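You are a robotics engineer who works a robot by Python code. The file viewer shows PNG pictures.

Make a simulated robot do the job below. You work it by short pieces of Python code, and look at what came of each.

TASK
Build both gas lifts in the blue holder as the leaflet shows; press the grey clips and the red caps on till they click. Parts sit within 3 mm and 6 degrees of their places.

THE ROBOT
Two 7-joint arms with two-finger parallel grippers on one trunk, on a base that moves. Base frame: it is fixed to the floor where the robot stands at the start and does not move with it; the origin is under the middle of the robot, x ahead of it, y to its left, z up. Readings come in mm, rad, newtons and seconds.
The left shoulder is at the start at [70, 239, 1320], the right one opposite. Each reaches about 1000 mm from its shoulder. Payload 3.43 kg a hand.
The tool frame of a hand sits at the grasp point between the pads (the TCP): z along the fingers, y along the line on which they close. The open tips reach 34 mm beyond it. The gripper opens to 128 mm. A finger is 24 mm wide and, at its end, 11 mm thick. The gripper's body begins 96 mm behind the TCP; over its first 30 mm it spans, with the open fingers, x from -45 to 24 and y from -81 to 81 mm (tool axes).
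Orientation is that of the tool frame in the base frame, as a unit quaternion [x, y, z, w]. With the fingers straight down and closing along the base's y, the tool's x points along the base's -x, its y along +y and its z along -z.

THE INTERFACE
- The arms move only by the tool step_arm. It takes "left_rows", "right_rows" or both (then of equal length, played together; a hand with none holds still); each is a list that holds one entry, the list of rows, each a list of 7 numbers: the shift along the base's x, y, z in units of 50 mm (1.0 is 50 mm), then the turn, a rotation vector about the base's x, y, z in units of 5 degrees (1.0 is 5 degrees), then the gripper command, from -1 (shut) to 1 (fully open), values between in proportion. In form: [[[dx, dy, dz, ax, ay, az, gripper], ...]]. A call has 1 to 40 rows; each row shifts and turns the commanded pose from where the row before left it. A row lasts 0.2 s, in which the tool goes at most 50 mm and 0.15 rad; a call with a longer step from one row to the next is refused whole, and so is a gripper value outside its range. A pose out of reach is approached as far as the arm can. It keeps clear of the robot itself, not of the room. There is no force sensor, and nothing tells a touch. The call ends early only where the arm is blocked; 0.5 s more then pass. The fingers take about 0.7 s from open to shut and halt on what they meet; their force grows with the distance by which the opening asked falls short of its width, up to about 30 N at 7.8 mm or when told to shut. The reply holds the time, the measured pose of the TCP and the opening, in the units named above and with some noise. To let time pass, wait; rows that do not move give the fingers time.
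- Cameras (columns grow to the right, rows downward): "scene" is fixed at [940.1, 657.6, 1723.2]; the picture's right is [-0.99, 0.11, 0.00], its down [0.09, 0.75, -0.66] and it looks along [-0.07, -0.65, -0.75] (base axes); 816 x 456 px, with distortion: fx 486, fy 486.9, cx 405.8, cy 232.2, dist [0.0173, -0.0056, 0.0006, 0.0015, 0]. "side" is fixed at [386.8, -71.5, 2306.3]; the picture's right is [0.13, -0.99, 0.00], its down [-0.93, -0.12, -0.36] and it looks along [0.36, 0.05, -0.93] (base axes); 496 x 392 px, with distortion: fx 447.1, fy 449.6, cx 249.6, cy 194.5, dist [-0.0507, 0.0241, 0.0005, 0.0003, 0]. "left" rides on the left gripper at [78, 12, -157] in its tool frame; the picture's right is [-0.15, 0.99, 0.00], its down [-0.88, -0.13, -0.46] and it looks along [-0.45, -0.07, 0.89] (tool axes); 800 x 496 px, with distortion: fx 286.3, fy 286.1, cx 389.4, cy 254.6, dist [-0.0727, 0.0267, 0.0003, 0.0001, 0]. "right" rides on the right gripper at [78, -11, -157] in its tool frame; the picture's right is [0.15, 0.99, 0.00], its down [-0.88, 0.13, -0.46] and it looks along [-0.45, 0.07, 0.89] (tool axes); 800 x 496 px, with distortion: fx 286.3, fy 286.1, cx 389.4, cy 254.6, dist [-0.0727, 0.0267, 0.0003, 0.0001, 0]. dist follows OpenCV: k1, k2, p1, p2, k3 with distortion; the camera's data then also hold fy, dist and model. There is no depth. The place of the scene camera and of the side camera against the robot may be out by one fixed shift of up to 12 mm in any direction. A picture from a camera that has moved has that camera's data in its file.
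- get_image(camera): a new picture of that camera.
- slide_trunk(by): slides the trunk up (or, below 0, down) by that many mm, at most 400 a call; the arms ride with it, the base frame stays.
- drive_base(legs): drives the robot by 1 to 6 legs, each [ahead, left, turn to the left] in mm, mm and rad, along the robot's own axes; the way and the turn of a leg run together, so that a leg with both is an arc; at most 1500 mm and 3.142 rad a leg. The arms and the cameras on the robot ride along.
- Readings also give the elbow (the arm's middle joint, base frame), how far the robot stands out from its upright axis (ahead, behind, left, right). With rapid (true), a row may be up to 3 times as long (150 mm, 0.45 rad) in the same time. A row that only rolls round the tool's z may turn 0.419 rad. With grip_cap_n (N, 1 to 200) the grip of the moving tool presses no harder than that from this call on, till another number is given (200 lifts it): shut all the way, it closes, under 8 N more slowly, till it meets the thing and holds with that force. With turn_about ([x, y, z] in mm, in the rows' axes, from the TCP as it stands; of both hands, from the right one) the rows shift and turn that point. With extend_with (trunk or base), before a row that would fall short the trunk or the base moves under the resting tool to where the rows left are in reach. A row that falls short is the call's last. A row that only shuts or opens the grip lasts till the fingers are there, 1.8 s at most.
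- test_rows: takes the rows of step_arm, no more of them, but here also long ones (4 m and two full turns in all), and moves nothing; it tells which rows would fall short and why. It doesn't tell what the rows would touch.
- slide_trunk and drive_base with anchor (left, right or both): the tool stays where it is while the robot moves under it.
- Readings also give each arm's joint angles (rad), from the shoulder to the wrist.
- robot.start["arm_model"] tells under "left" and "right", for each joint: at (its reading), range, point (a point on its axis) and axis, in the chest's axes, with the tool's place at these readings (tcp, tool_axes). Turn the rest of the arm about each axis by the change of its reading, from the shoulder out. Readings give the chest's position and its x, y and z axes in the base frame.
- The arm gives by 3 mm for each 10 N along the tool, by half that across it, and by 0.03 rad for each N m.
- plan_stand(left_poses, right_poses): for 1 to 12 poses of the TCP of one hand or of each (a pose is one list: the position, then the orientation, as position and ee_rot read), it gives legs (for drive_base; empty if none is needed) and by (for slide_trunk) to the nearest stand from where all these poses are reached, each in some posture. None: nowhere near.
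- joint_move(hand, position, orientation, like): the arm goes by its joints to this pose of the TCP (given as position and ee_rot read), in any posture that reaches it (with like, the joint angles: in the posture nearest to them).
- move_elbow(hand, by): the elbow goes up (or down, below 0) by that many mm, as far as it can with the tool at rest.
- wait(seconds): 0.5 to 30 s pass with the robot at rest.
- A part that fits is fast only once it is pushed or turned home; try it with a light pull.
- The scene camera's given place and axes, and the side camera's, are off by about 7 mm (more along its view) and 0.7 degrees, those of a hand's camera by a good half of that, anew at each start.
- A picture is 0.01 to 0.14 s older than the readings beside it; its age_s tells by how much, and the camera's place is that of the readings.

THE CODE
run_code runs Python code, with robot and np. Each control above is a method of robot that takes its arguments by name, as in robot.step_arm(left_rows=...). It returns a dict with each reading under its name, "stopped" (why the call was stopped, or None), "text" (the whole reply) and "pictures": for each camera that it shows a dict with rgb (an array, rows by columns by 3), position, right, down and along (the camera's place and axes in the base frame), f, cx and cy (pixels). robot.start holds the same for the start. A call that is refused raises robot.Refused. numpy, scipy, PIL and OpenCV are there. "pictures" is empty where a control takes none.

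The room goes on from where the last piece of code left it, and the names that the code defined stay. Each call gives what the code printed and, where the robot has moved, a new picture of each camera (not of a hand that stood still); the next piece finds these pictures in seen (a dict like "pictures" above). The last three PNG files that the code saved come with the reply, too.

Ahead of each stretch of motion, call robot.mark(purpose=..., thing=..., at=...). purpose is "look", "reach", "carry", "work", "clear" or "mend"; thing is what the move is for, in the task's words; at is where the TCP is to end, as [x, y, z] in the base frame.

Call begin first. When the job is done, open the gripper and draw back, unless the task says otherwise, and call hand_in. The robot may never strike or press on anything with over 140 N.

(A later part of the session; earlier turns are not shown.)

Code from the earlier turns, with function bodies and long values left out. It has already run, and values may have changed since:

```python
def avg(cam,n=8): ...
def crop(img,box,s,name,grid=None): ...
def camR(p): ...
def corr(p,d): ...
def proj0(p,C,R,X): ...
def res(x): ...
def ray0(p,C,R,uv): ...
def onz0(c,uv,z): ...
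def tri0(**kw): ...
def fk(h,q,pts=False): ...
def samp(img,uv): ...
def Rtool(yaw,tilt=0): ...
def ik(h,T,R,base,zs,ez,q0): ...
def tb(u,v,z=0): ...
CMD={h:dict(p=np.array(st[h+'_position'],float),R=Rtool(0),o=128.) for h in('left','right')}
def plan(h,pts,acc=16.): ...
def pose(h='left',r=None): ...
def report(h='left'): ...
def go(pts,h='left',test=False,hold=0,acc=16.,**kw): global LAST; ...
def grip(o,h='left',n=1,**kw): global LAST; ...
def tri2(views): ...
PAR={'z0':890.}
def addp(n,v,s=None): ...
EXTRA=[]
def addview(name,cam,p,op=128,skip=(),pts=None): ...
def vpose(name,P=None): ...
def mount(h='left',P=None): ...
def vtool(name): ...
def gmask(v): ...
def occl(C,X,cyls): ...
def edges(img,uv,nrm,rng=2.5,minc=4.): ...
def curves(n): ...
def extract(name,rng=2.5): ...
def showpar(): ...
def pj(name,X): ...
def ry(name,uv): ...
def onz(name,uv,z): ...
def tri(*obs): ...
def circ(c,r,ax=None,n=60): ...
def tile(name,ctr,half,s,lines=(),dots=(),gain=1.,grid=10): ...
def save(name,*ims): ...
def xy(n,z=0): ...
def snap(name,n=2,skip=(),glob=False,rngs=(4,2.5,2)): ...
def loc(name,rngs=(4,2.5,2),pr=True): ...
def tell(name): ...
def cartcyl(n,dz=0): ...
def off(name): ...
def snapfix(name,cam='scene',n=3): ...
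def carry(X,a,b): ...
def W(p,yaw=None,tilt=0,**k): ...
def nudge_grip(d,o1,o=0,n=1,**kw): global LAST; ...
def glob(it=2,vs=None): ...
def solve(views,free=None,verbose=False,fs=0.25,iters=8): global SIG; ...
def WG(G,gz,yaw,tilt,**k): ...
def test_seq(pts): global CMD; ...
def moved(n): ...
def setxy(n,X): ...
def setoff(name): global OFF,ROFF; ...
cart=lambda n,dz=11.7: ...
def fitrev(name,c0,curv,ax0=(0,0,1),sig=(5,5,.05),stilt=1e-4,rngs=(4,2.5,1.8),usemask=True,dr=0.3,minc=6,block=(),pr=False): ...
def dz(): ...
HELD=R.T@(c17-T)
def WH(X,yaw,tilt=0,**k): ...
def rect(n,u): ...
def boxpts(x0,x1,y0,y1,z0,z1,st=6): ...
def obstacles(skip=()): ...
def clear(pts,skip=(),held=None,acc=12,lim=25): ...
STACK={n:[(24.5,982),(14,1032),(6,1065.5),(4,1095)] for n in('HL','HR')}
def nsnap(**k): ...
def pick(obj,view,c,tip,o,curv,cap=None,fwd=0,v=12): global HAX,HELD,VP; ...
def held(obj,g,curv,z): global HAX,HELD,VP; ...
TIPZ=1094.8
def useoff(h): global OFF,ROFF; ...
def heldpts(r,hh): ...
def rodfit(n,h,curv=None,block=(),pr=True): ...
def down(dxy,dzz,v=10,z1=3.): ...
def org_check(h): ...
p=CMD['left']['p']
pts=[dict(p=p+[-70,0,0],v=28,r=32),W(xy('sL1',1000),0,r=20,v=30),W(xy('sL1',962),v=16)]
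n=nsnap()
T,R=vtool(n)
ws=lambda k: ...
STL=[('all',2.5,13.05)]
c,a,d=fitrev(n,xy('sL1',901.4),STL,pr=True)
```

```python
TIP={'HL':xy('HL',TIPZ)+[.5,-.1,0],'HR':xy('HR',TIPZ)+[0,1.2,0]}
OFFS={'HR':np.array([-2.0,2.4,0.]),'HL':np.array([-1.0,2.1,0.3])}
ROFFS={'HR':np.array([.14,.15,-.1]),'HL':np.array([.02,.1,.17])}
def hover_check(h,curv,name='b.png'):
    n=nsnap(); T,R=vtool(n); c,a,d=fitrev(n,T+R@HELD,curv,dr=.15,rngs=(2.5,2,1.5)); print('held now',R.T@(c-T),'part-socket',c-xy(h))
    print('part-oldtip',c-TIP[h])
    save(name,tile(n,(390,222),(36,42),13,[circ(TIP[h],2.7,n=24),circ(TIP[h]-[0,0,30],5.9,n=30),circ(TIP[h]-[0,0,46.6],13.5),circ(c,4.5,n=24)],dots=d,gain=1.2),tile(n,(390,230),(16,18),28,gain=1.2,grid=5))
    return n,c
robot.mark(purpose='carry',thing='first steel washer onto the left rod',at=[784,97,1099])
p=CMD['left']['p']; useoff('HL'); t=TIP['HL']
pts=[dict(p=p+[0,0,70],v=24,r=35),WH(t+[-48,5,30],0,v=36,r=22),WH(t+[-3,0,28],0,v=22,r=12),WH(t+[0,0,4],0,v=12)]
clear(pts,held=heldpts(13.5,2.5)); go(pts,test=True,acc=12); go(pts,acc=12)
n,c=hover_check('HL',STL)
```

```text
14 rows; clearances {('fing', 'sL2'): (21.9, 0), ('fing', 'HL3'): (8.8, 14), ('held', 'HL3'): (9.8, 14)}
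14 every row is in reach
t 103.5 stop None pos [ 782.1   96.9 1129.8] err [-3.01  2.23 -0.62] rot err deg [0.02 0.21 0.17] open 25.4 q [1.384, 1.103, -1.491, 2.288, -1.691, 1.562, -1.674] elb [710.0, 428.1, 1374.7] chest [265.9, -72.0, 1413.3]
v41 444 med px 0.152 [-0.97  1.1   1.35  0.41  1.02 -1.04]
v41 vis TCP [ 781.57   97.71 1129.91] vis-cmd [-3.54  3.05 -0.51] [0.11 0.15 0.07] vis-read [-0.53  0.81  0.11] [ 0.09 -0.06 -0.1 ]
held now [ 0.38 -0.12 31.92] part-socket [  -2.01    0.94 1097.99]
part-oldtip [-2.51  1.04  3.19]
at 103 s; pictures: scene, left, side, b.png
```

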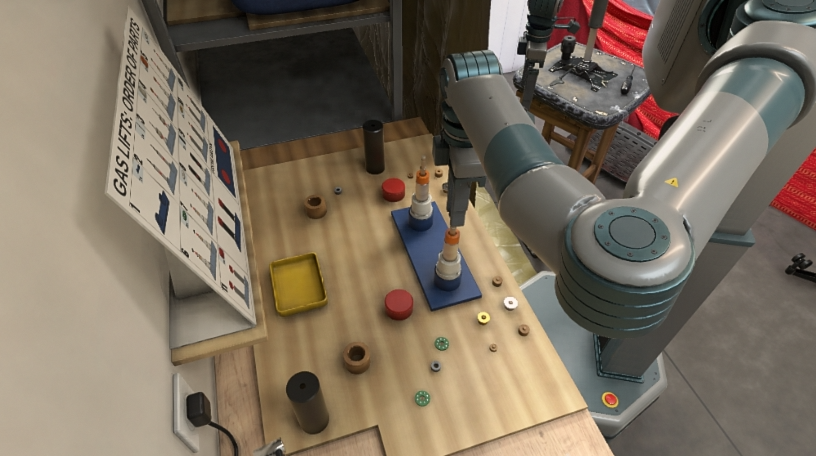

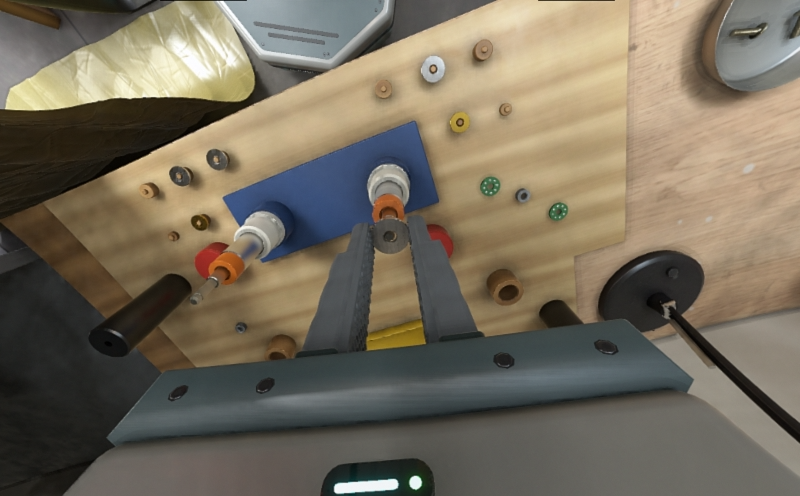

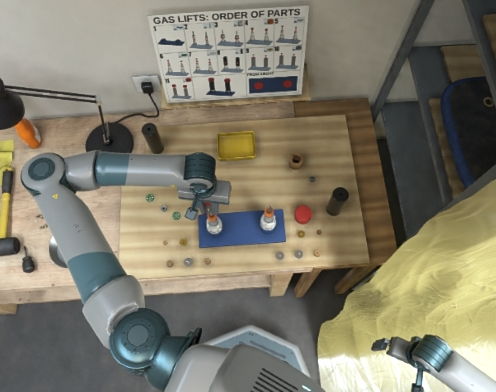

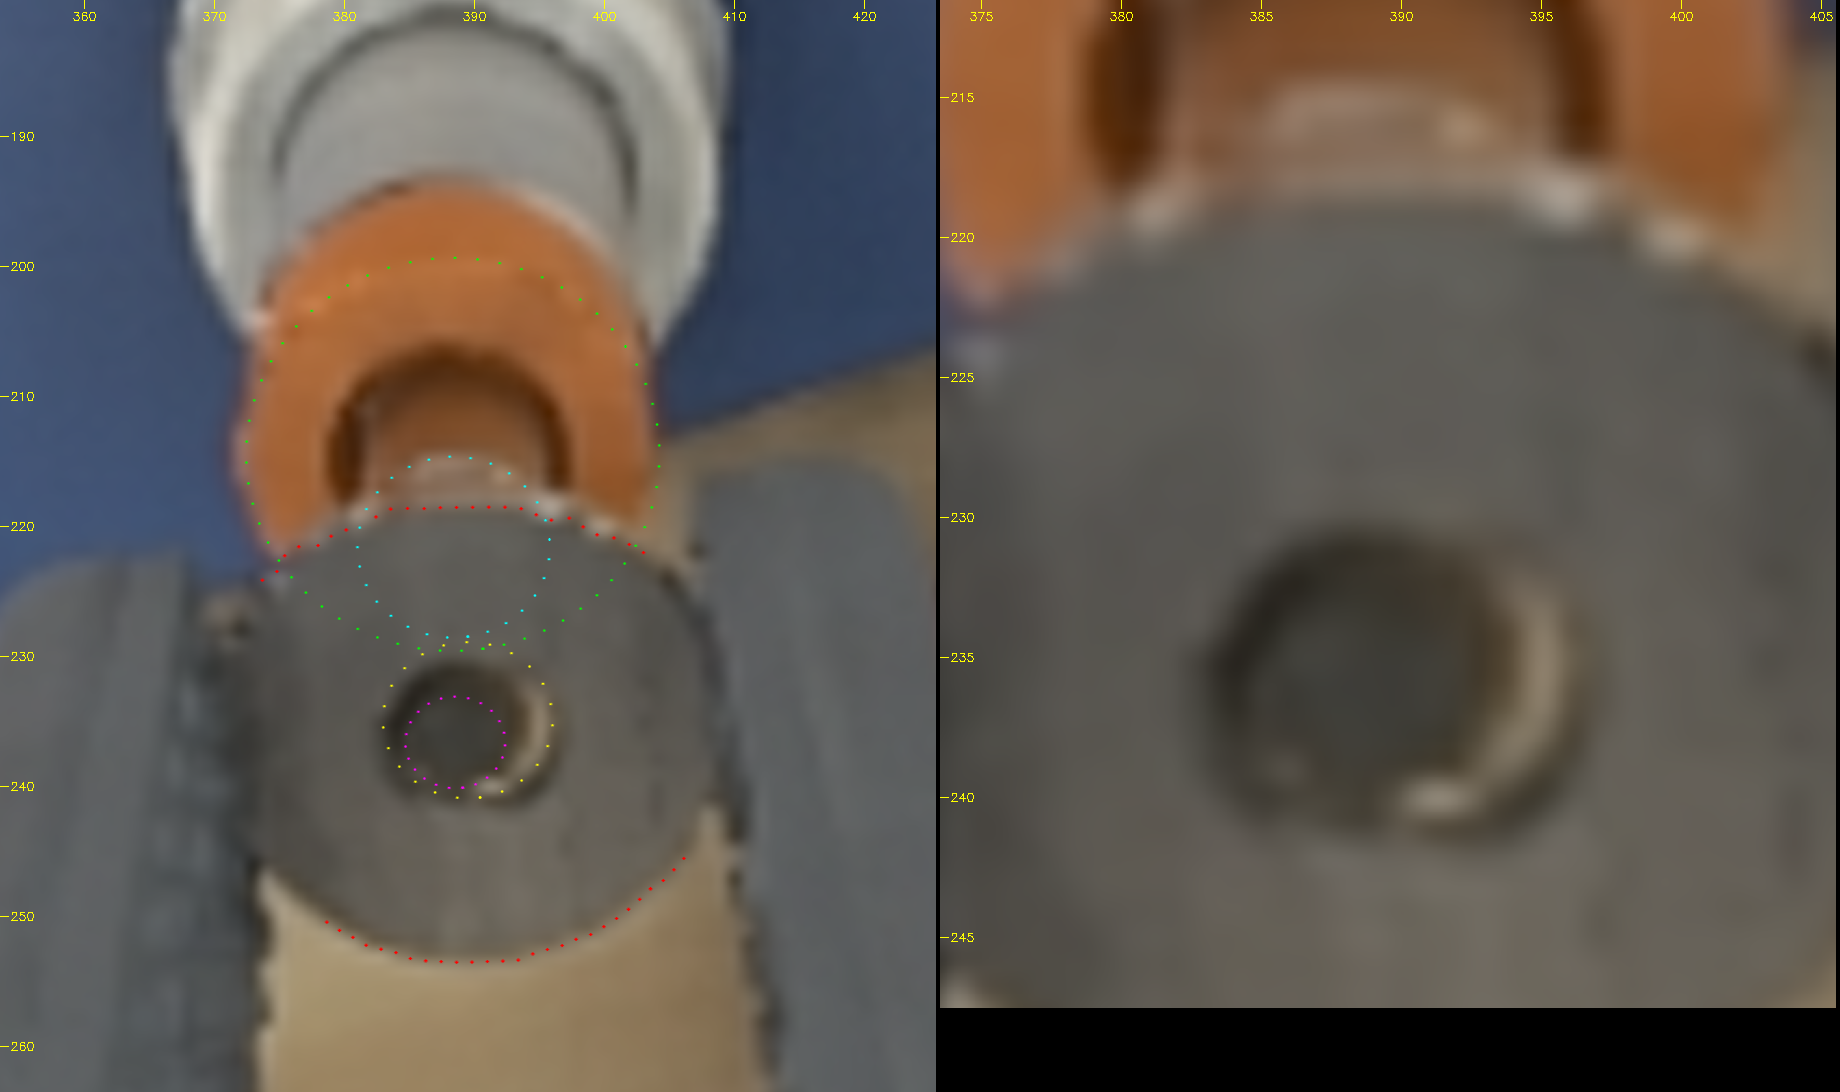

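```python
TIP['HL']=TIP['HL']+[-.3,-.15,0]
def thread(h,c,curv,deep=3.5,gain=.85):
    e=(TIP[h]-c); p=CMD['left']['p']; d=np.r_[e[:2]*gain,0]; gap=-e[2]
    go([dict(p=p+d+[0,0,-max(gap-2.5,0)],v=3,r=.3),dict(p=p+d+[0,0,-gap-deep],v=3)],acc=5)
    return hover_check(h,curv)
n,c=thread('HL',c,STL)
```

```text
t 104.6 stop None pos [ 785.9   95.7 1123.6] err [-1.09  2.04 -0.13] rot err deg [0.14 0.33 0.06] open 25.4 q [1.372, 1.098, -1.494, 2.274, -1.705, 1.553, -1.681] elb [714.8, 425.9, 1373.1] chest [265.9, -72.0, 1413.3]
v42 441 med px 0.137 [ 0.16  0.1  -0.09  1.55  1.42 -0.23]
v42 vis TCP [ 784.84   96.5  1123.7 ] vis-cmd [-2.14  2.84 -0.03] [0.12 0.25 0.09] vis-read [-1.06  0.8   0.1 ] [-0.02 -0.08  0.03]
held now [ 0.39 -0.11 31.92] part-socket [   1.2    -0.27 1091.78]
part-oldtip [ 1.   -0.02 -3.02]
at 105 s; pictures: scene, left, side, b.png
```

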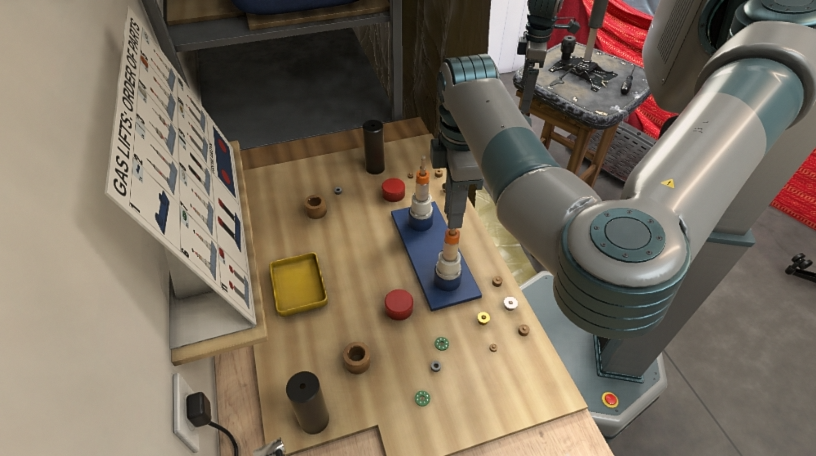

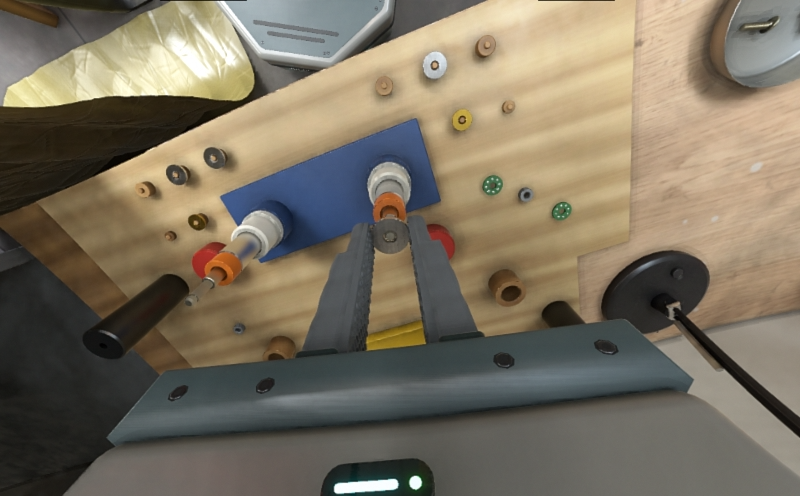

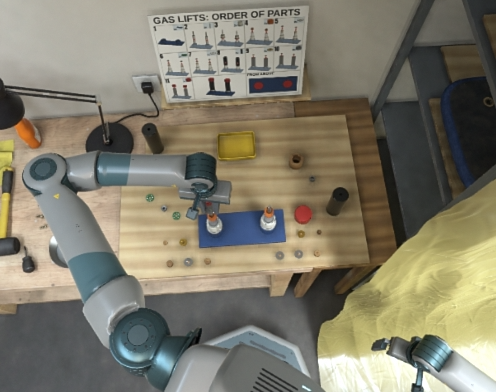

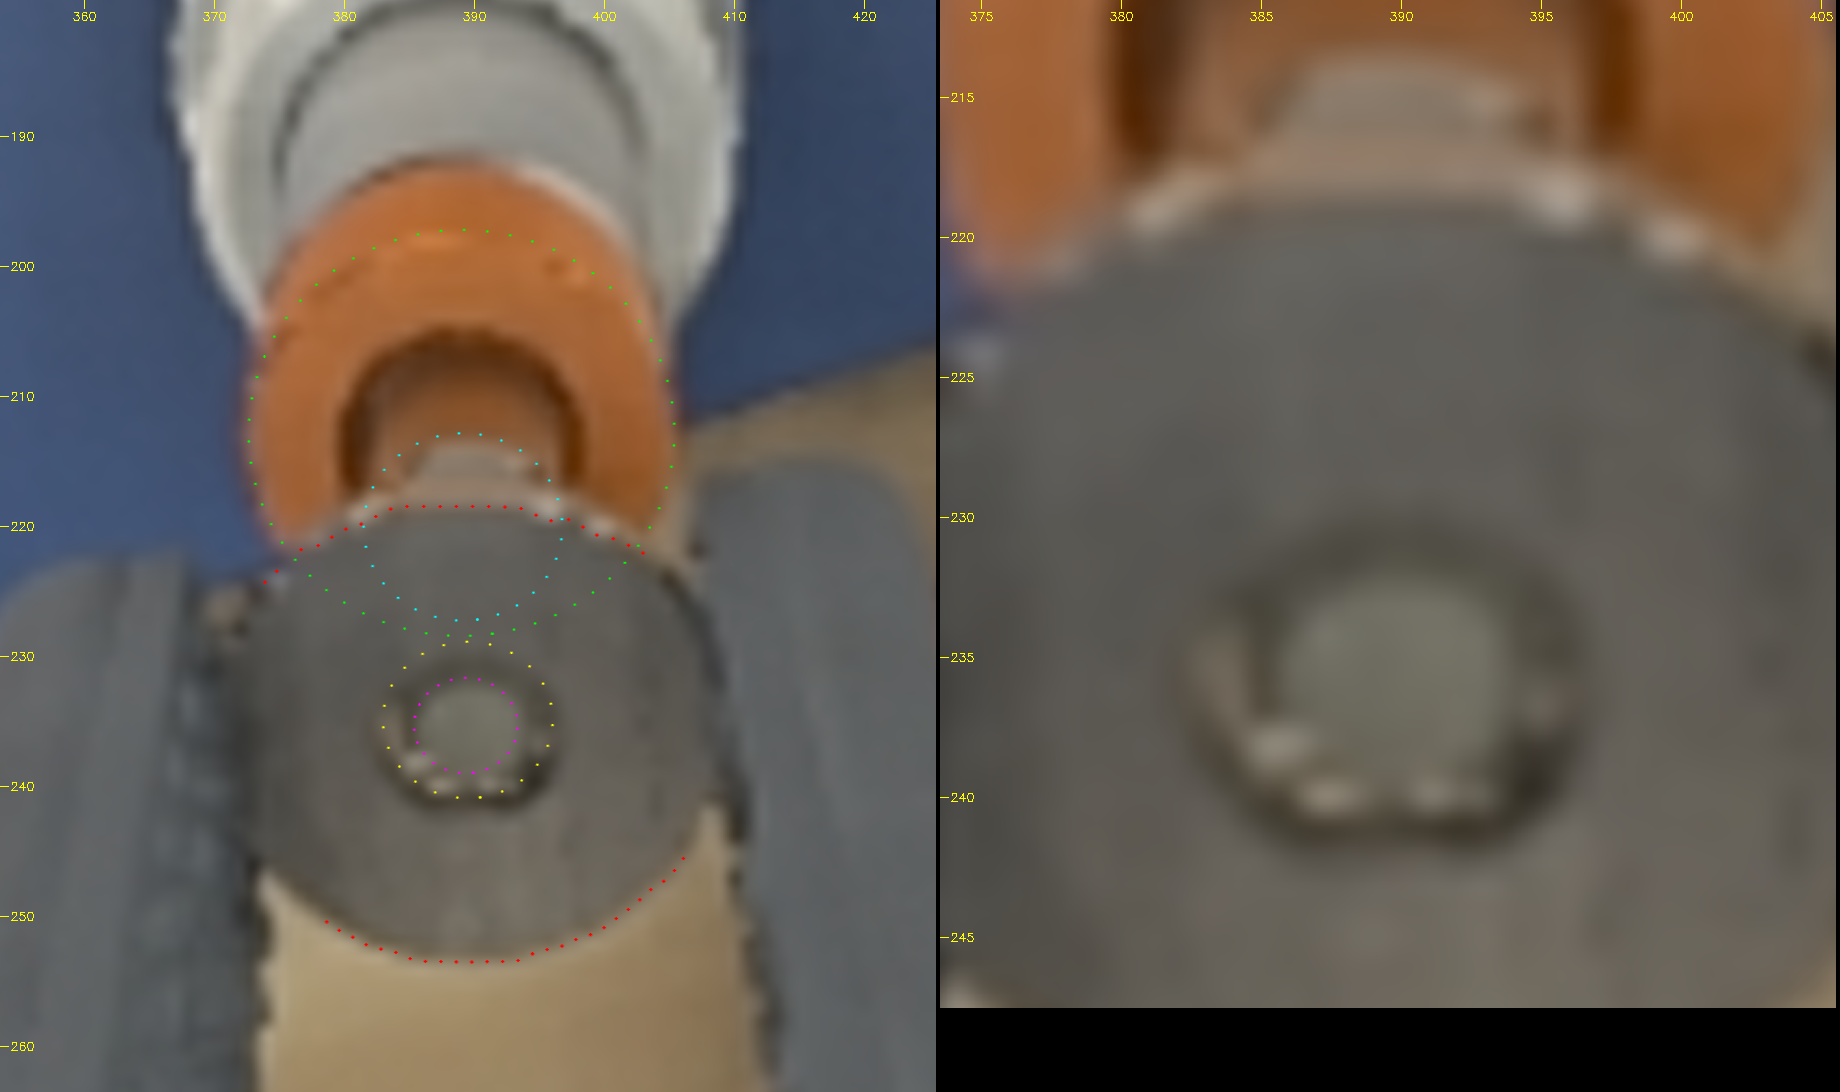

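```python
d0=dz(); down(np.array([-.3,0]),c[2]-1067.2,v=9,z1=99)
n=nsnap(); T,R=vtool(n); c,a,d=fitrev(n,T+R@HELD,STL,dr=.15,rngs=(2.5,2,1.5),stilt=.05,pr=True); print(c-TIP['HL']); i1=tile(n,(390,235),(36,42),10,dots=d)
assert c[2]<1070
robot.mark(purpose='clear',thing='first steel washer on the left rod',at=[730,97,1095])
grip(44); STACK['HL']=[(24.5,982),(14,1068.5),(4,1095)]
robot.mark(purpose='reach',thing='first steel washer for the right lift',at=[724,-119,933])
p=CMD['left']['p']; OFF=np.array([-1.8,2.,0.])
pts=[dict(p=p+[-58,0,0],v=26,r=24),W(xy('sR1',1015)+[0,25,0],0,r=35,v=42,o=46),W(xy('sR1',990),r=10,v=24),W(xy('sR1',962),v=16)]
clear(pts); go(pts,acc=12)
EXTRA[:]=[(PAR[k+'_x'],PAR[k+'_y'],r,900,z) for k in('HL','HR') for r,z in((26,983),(17,1075),(8,1097))]
n=nsnap(); c,a,d=fitrev(n,xy('sR1',901.4),STL,pr=True); T,R=vtool(n); print(c-T); snapfix('c44')
save('a.png',i1,tile(n,(390,220),(30,30),12,dots=d),tile('c44',xy('HL',1060),(15,25),16,[circ(TIP['HL']-[0,0,26.6],13.3)]))
```

```text
t 105.8 stop None pos [ 784.5   96.  1099.7] err [-2.19  2.34  0.56] rot err deg [0.13 0.21 0.06] open 25.4 q [1.325, 1.094, -1.513, 2.26, -1.761, 1.518, -1.688] elb [714.2, 426.0, 1360.8] chest [265.8, -71.9, 1413.3]
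v43 438 med px 0.147 [-0.78  0.24  0.25  1.16  1.12 -0.8 ]
v43 vis TCP [ 785.7    96.88 1098.97] vis-cmd [-0.99  3.22 -0.18] [0.14 0.25 0.08] vis-read [ 1.2   0.88 -0.73] [0.   0.03 0.03]
v43 c [ 785.14   96.87 1067.05] sd [0.11 0.15 0.05] tilt deg [-1.47 -0.09] dr [0.06] med 0.3 [49]
[  1.77   0.41 -27.75]
t 106.6 stop None pos [ 784.    96.3 1099.9] err [-2.69  2.64  0.76] rot err deg [0.14 0.33 0.06] open 44.2 q [1.325, 1.094, -1.513, 2.26, -1.761, 1.52, -1.688] elb [714.2, 426.0, 1360.8] chest [265.8, -71.9, 1413.3]
13 rows; clearances {('fing', 'HL1'): (6.7, 1), ('fing', 'HL2'): (16.7, 1), ('fing', 'sR1'): (20.6, 13), ('fing', 'sR2'): (21.6, 13)}
t 109.6 stop None pos [ 723.8 -119.7  962.7] err [-2.28  1.07  0.7 ] rot err deg [ 0.02 -0.01  0.17] open 45.6 q [1.134, 0.508, -1.656, 2.042, -2.054, 1.485, -1.283] elb [788.8, 211.6, 1242.1] chest [266.7, -72.8, 1409.5]
v44 171 med px 0.241 [-0.98  0.47  0.99 -1.65 -0.23 -1.2 ]
v44 vis TCP [ 723.62 -119.47  961.65] vis-cmd [-2.46  1.29 -0.35] [ 0.02 -0.13  0.12] vis-read [-0.18  0.23 -1.05] [-0.   -0.11 -0.05]
v44 c [ 723.95 -118.75  901.4 ] sd [0.08 0.08 0.05] tilt deg [ 0. -0.] dr [0.18] med 0.15 [88]
[  0.33   0.73 -60.25]
at 110 s; pictures: scene, left, side, a.png
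```

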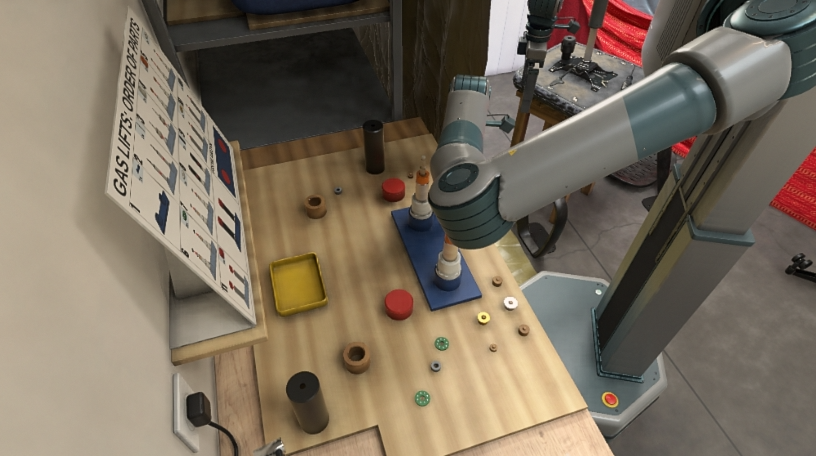

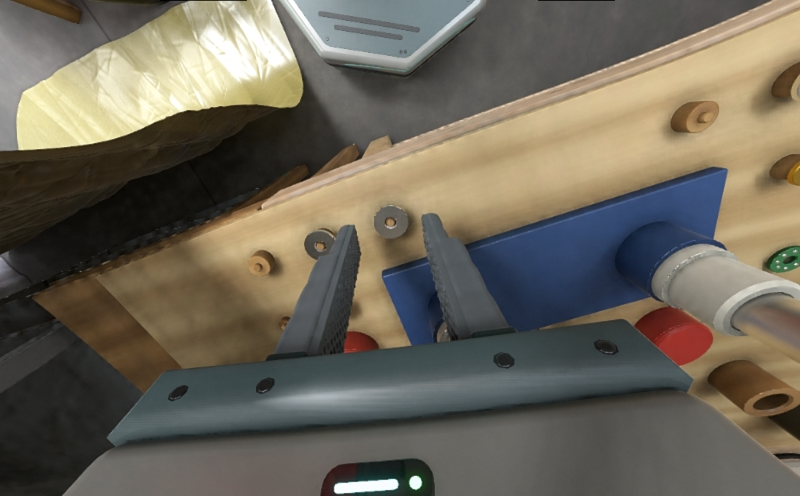

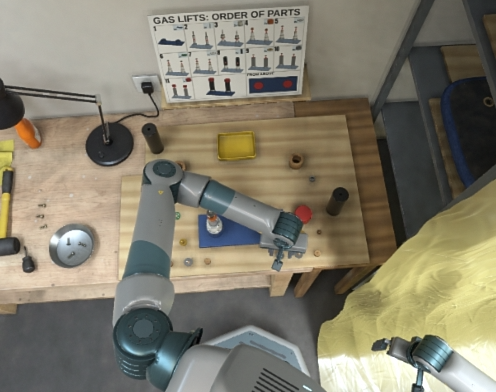

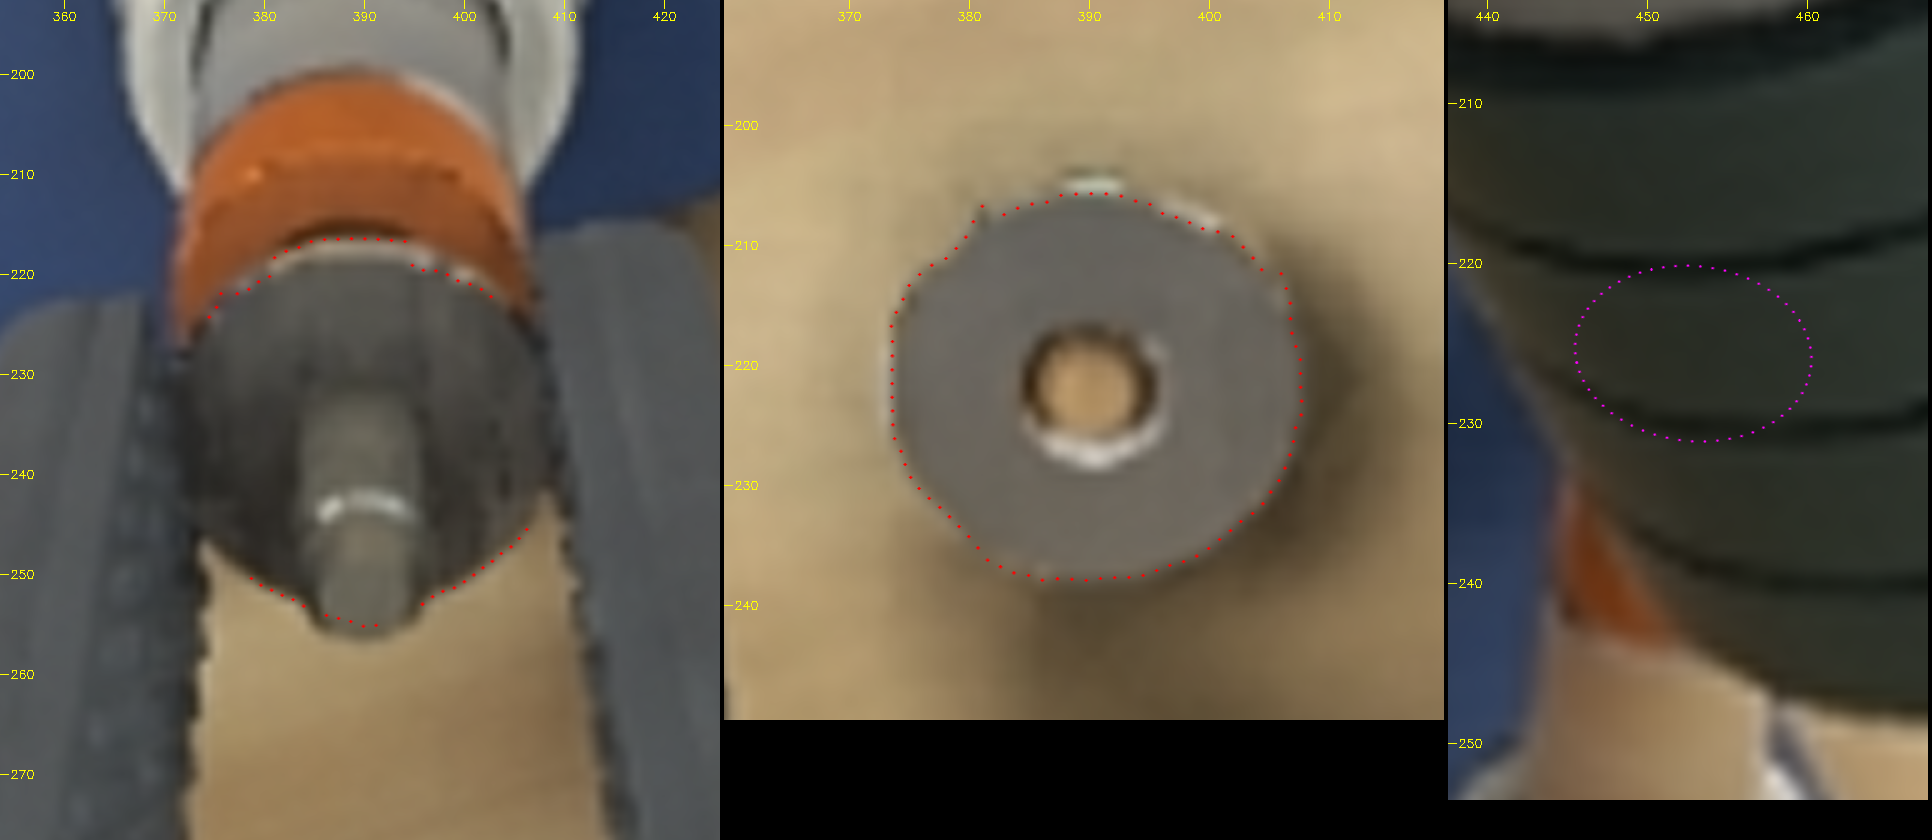

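```python
pick('sR1',n,c,-3.5,38,STL)
robot.mark(purpose='carry',thing='first steel washer onto the right rod',at=[816,-69,1099])
p=CMD['left']['p']; OFFS={'HR':np.array([-2.2,2.4,0.]),'HL':np.array([-2.0,2.7,0.])}; useoff('HR'); t=TIP['HR']
pts=[dict(p=p+[0,0,70],v=24,r=35),WH(t+[-45,-24,30],0,v=36,r=22),WH(t+[-3,-1,28],0,v=22,r=12),WH(t+[0,0,4],0,v=12)]
clear(pts,held=heldpts(13.5,2.5)); go(pts,acc=12)
n,c=hover_check('HR',STL)
```

```text
t 111.4 stop None pos [ 724.6 -120.4  932.5] err [-1.81 -0.36  0.25] rot err deg [ 0.13 -0.01  0.17] open 38.2 q [1.094, 0.501, -1.681, 1.988, -2.1, 1.445, -1.309] elb [782.4, 209.5, 1229.5] chest [266.7, -72.9, 1409.5]
v45 128 med px 0.287 [-1.11 -0.85  1.24 -1.44  0.84  0.83]
v45 vis TCP [ 725.67 -119.48  930.81] vis-cmd [-0.74  0.56 -1.45] [ 0.12 -0.13  0.12] vis-read [ 1.07  0.92 -1.69] [-0.02 -0.12 -0.05]
part in tool before closing [ 1.87  0.61 29.4 ]
t 111.9 stop None pos [ 724.6 -120.4  932.7] err [-1.81 -0.36  0.45] rot err deg [0.13 0.1  0.17] open 25.2 q [1.094, 0.501, -1.681, 1.988, -2.098, 1.445, -1.309] elb [782.4, 209.5, 1229.5] chest [266.7, -72.9, 1409.5]
v46 88 med px 0.238 [-1.12 -0.59  1.16 -1.54  0.45 -0.02]
v46 vis TCP [ 725.85 -119.56  931.23] vis-cmd [-0.56  0.48 -1.02] [ 0.15 -0.09  0.17] vis-read [ 1.25  0.84 -1.47] [ 0.01 -0.19 -0.  ]
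v46 c [ 724.28 -119.64  901.4 ] sd [0.07 0.12 0.05] tilt deg [-0. -0.] dr [0.21] med 0.11 [54]
HELD [ 1.67 -0.14 29.82]
14 rows; clearances {('fing', 'sR2'): (22.4, 0), ('fing', 'HR3'): (7.4, 14), ('held', 'HR3'): (9.1, 14)}
t 115.2 stop None pos [ 818.   -68.5 1131.6] err [-2.03  2.56  2.98] rot err deg [ 0.25  0.15 -0.1 ] open 25.2 q [1.407, 0.674, -1.471, 2.03, -1.691, 1.625, -1.506] elb [803.4, 268.1, 1354.1] chest [266.7, -73.9, 1409.1]
v47 546 med px 0.157 [ 0.69 -0.68  1.03 -0.07 -0.1  -1.03]
v47 vis TCP [ 817.95  -67.67 1130.37] vis-cmd [-2.08  3.38  1.74] [ 0.17  0.01 -0.15] vis-read [-0.05  0.83 -1.23] [-0.08 -0.14 -0.05]
held now [ 1.74 -0.06 29.82] part-socket [   0.12    2.28 1100.54]
part-oldtip [0.12 1.08 5.74]
at 115 s; pictures: scene, left, side, a.png, b.png
```

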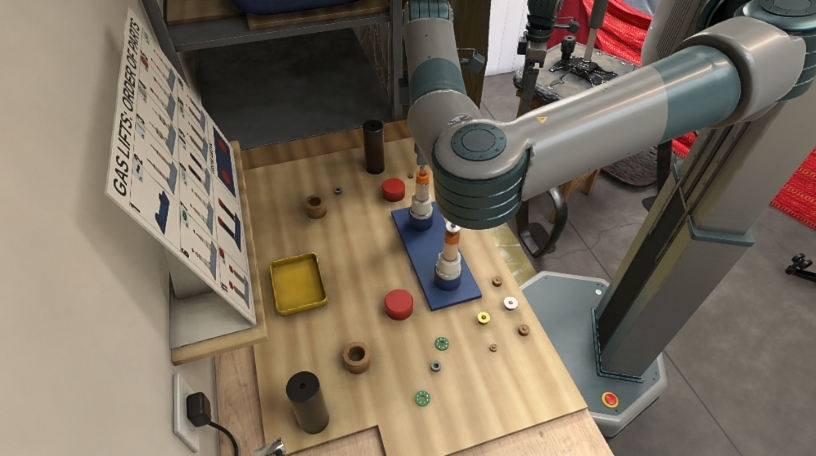

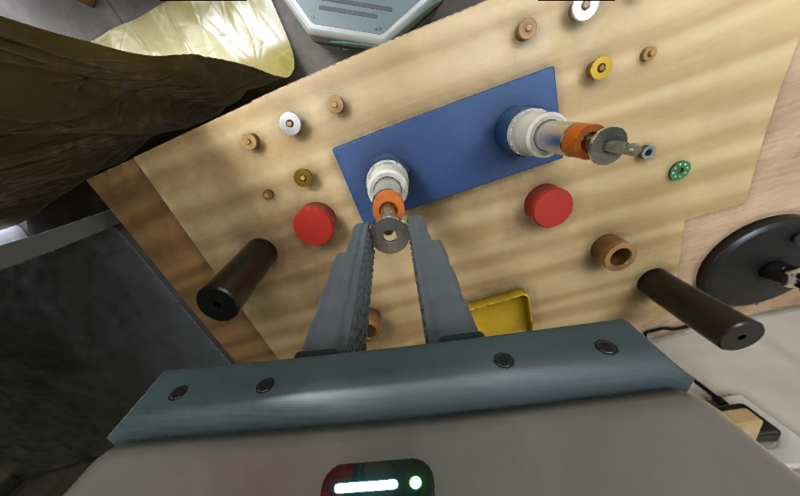

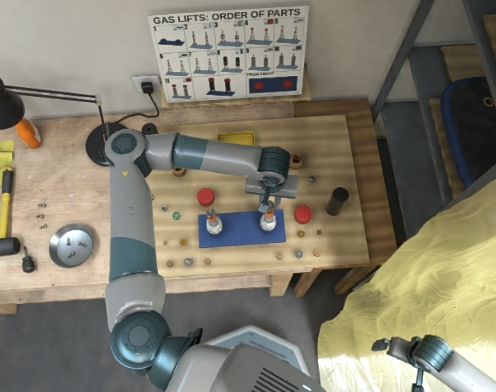

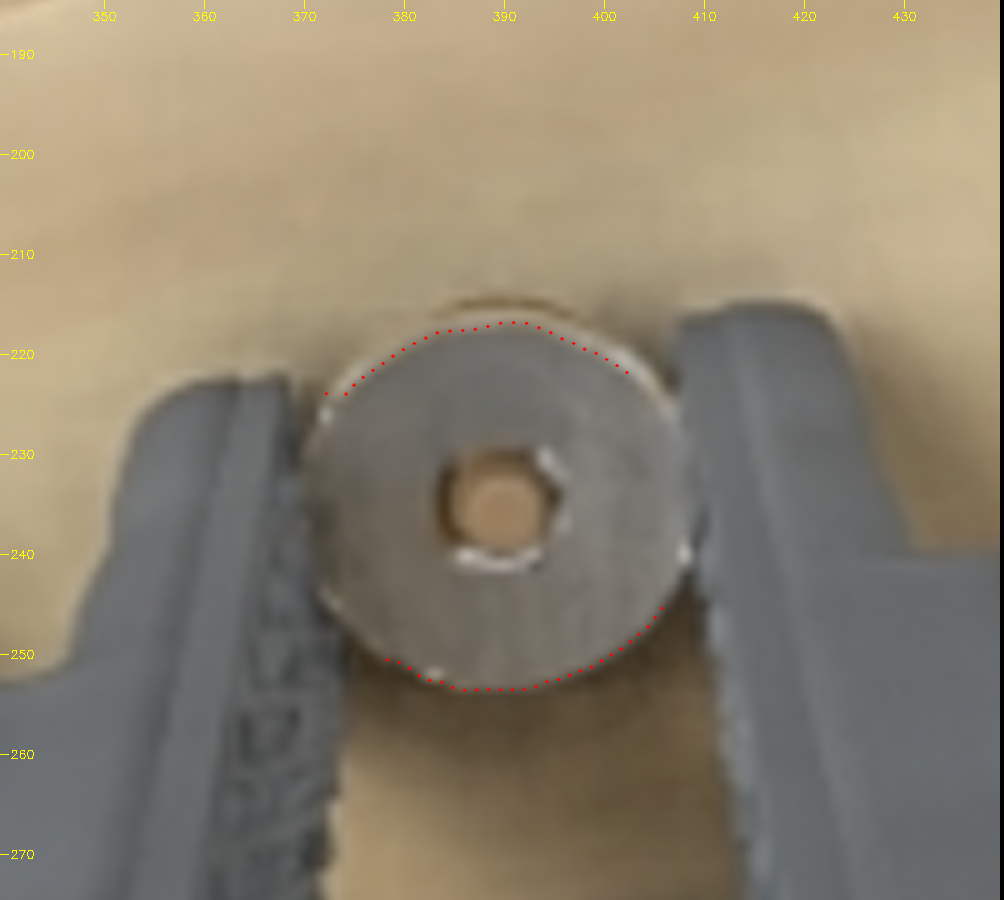

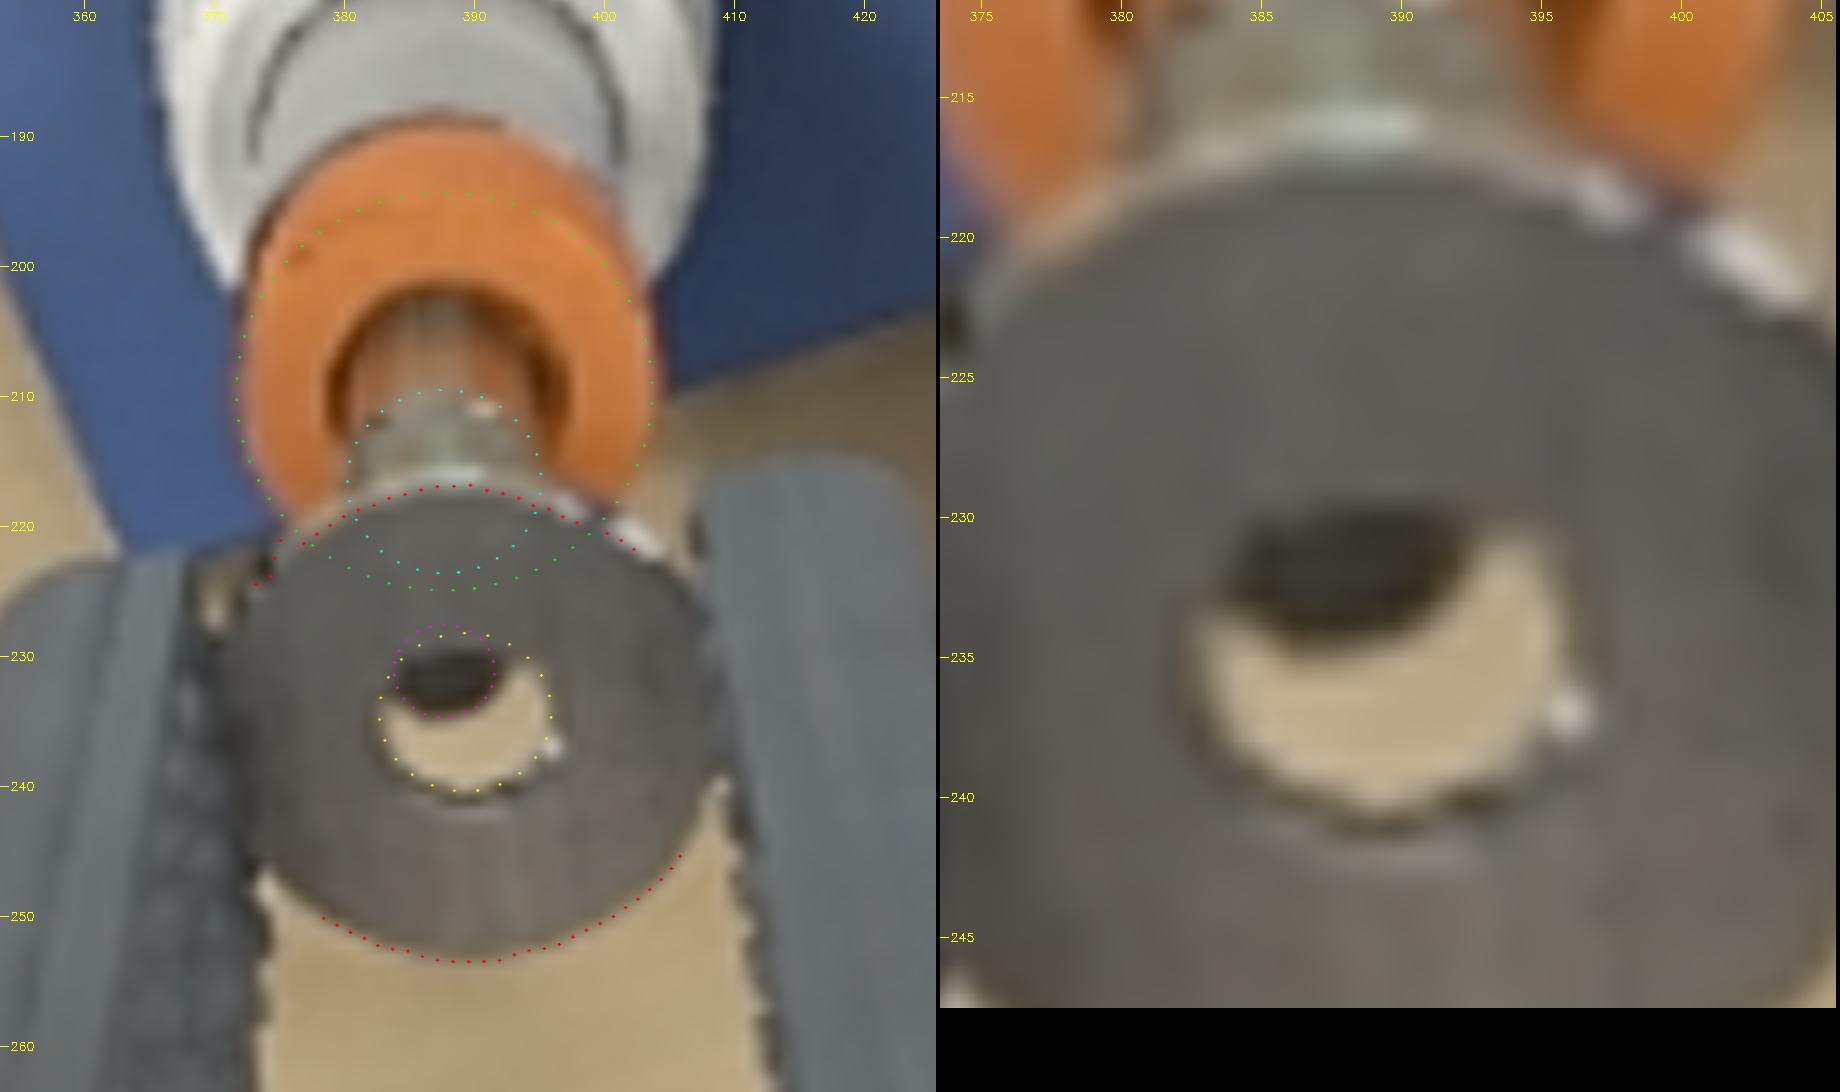

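```python
n,c=thread('HR',c,STL,gain=.7,deep=4)
if c[2]<TIPZ-2.2 and np.linalg.norm((c-TIP['HR'])[:2])<1.6:
    down((TIP['HR']-c)[:2]*.4,c[2]-1067.2,v=9,z1=99)
    n=nsnap(); T,R=vtool(n); print(T+R@HELD-TIP['HR']); save('a.png',tile(n,(390,235),(36,42),10))
```

```text
t 116.4 stop None pos [ 817.4  -70.7 1119.5] err [-2.55  1.12  0.62] rot err deg [ 0.25  0.04 -0.1 ] open 25.2 q [1.391, 0.667, -1.48, 2.023, -1.71, 1.613, -1.508] elb [803.6, 269.5, 1347.8] chest [266.6, -73.9, 1409.1]
v48 537 med px 0.154 [ 0.62  0.32 -0.17 -2.99 -0.17 -1.3 ]
v48 vis TCP [ 818.18  -69.82 1119.89] vis-cmd [-1.77  2.    1.01] [ 0.19 -0.   -0.13] vis-read [0.78 0.88 0.39] [-0.07 -0.04 -0.03]
held now [ 1.77 -0.05 29.82] part-socket [   0.32    0.15 1090.07]
part-oldtip [ 0.32 -1.05 -4.73]
t 117.6 stop None pos [ 819.3  -70.1 1096.7] err [-0.52  1.3   0.68] rot err deg [ 0.25  0.04 -0.1 ] open 25.2 q [1.354, 0.668, -1.499, 2.014, -1.754, 1.588, -1.517] elb [799.4, 268.8, 1335.1] chest [266.6, -73.9, 1409.1]
v49 528 med px 0.150 [ 0.71  0.39  0.47 -1.77  0.11 -1.03]
v49 vis TCP [ 818.14  -68.95 1096.8 ] vis-cmd [-1.67  2.44  0.79] [ 0.21 -0.04 -0.15] vis-read [-1.16  1.15  0.1 ] [-0.05 -0.07 -0.05]
[  0.41  -0.26 -27.83]
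at 118 s; pictures: scene, left, side, b.png, a.png
```

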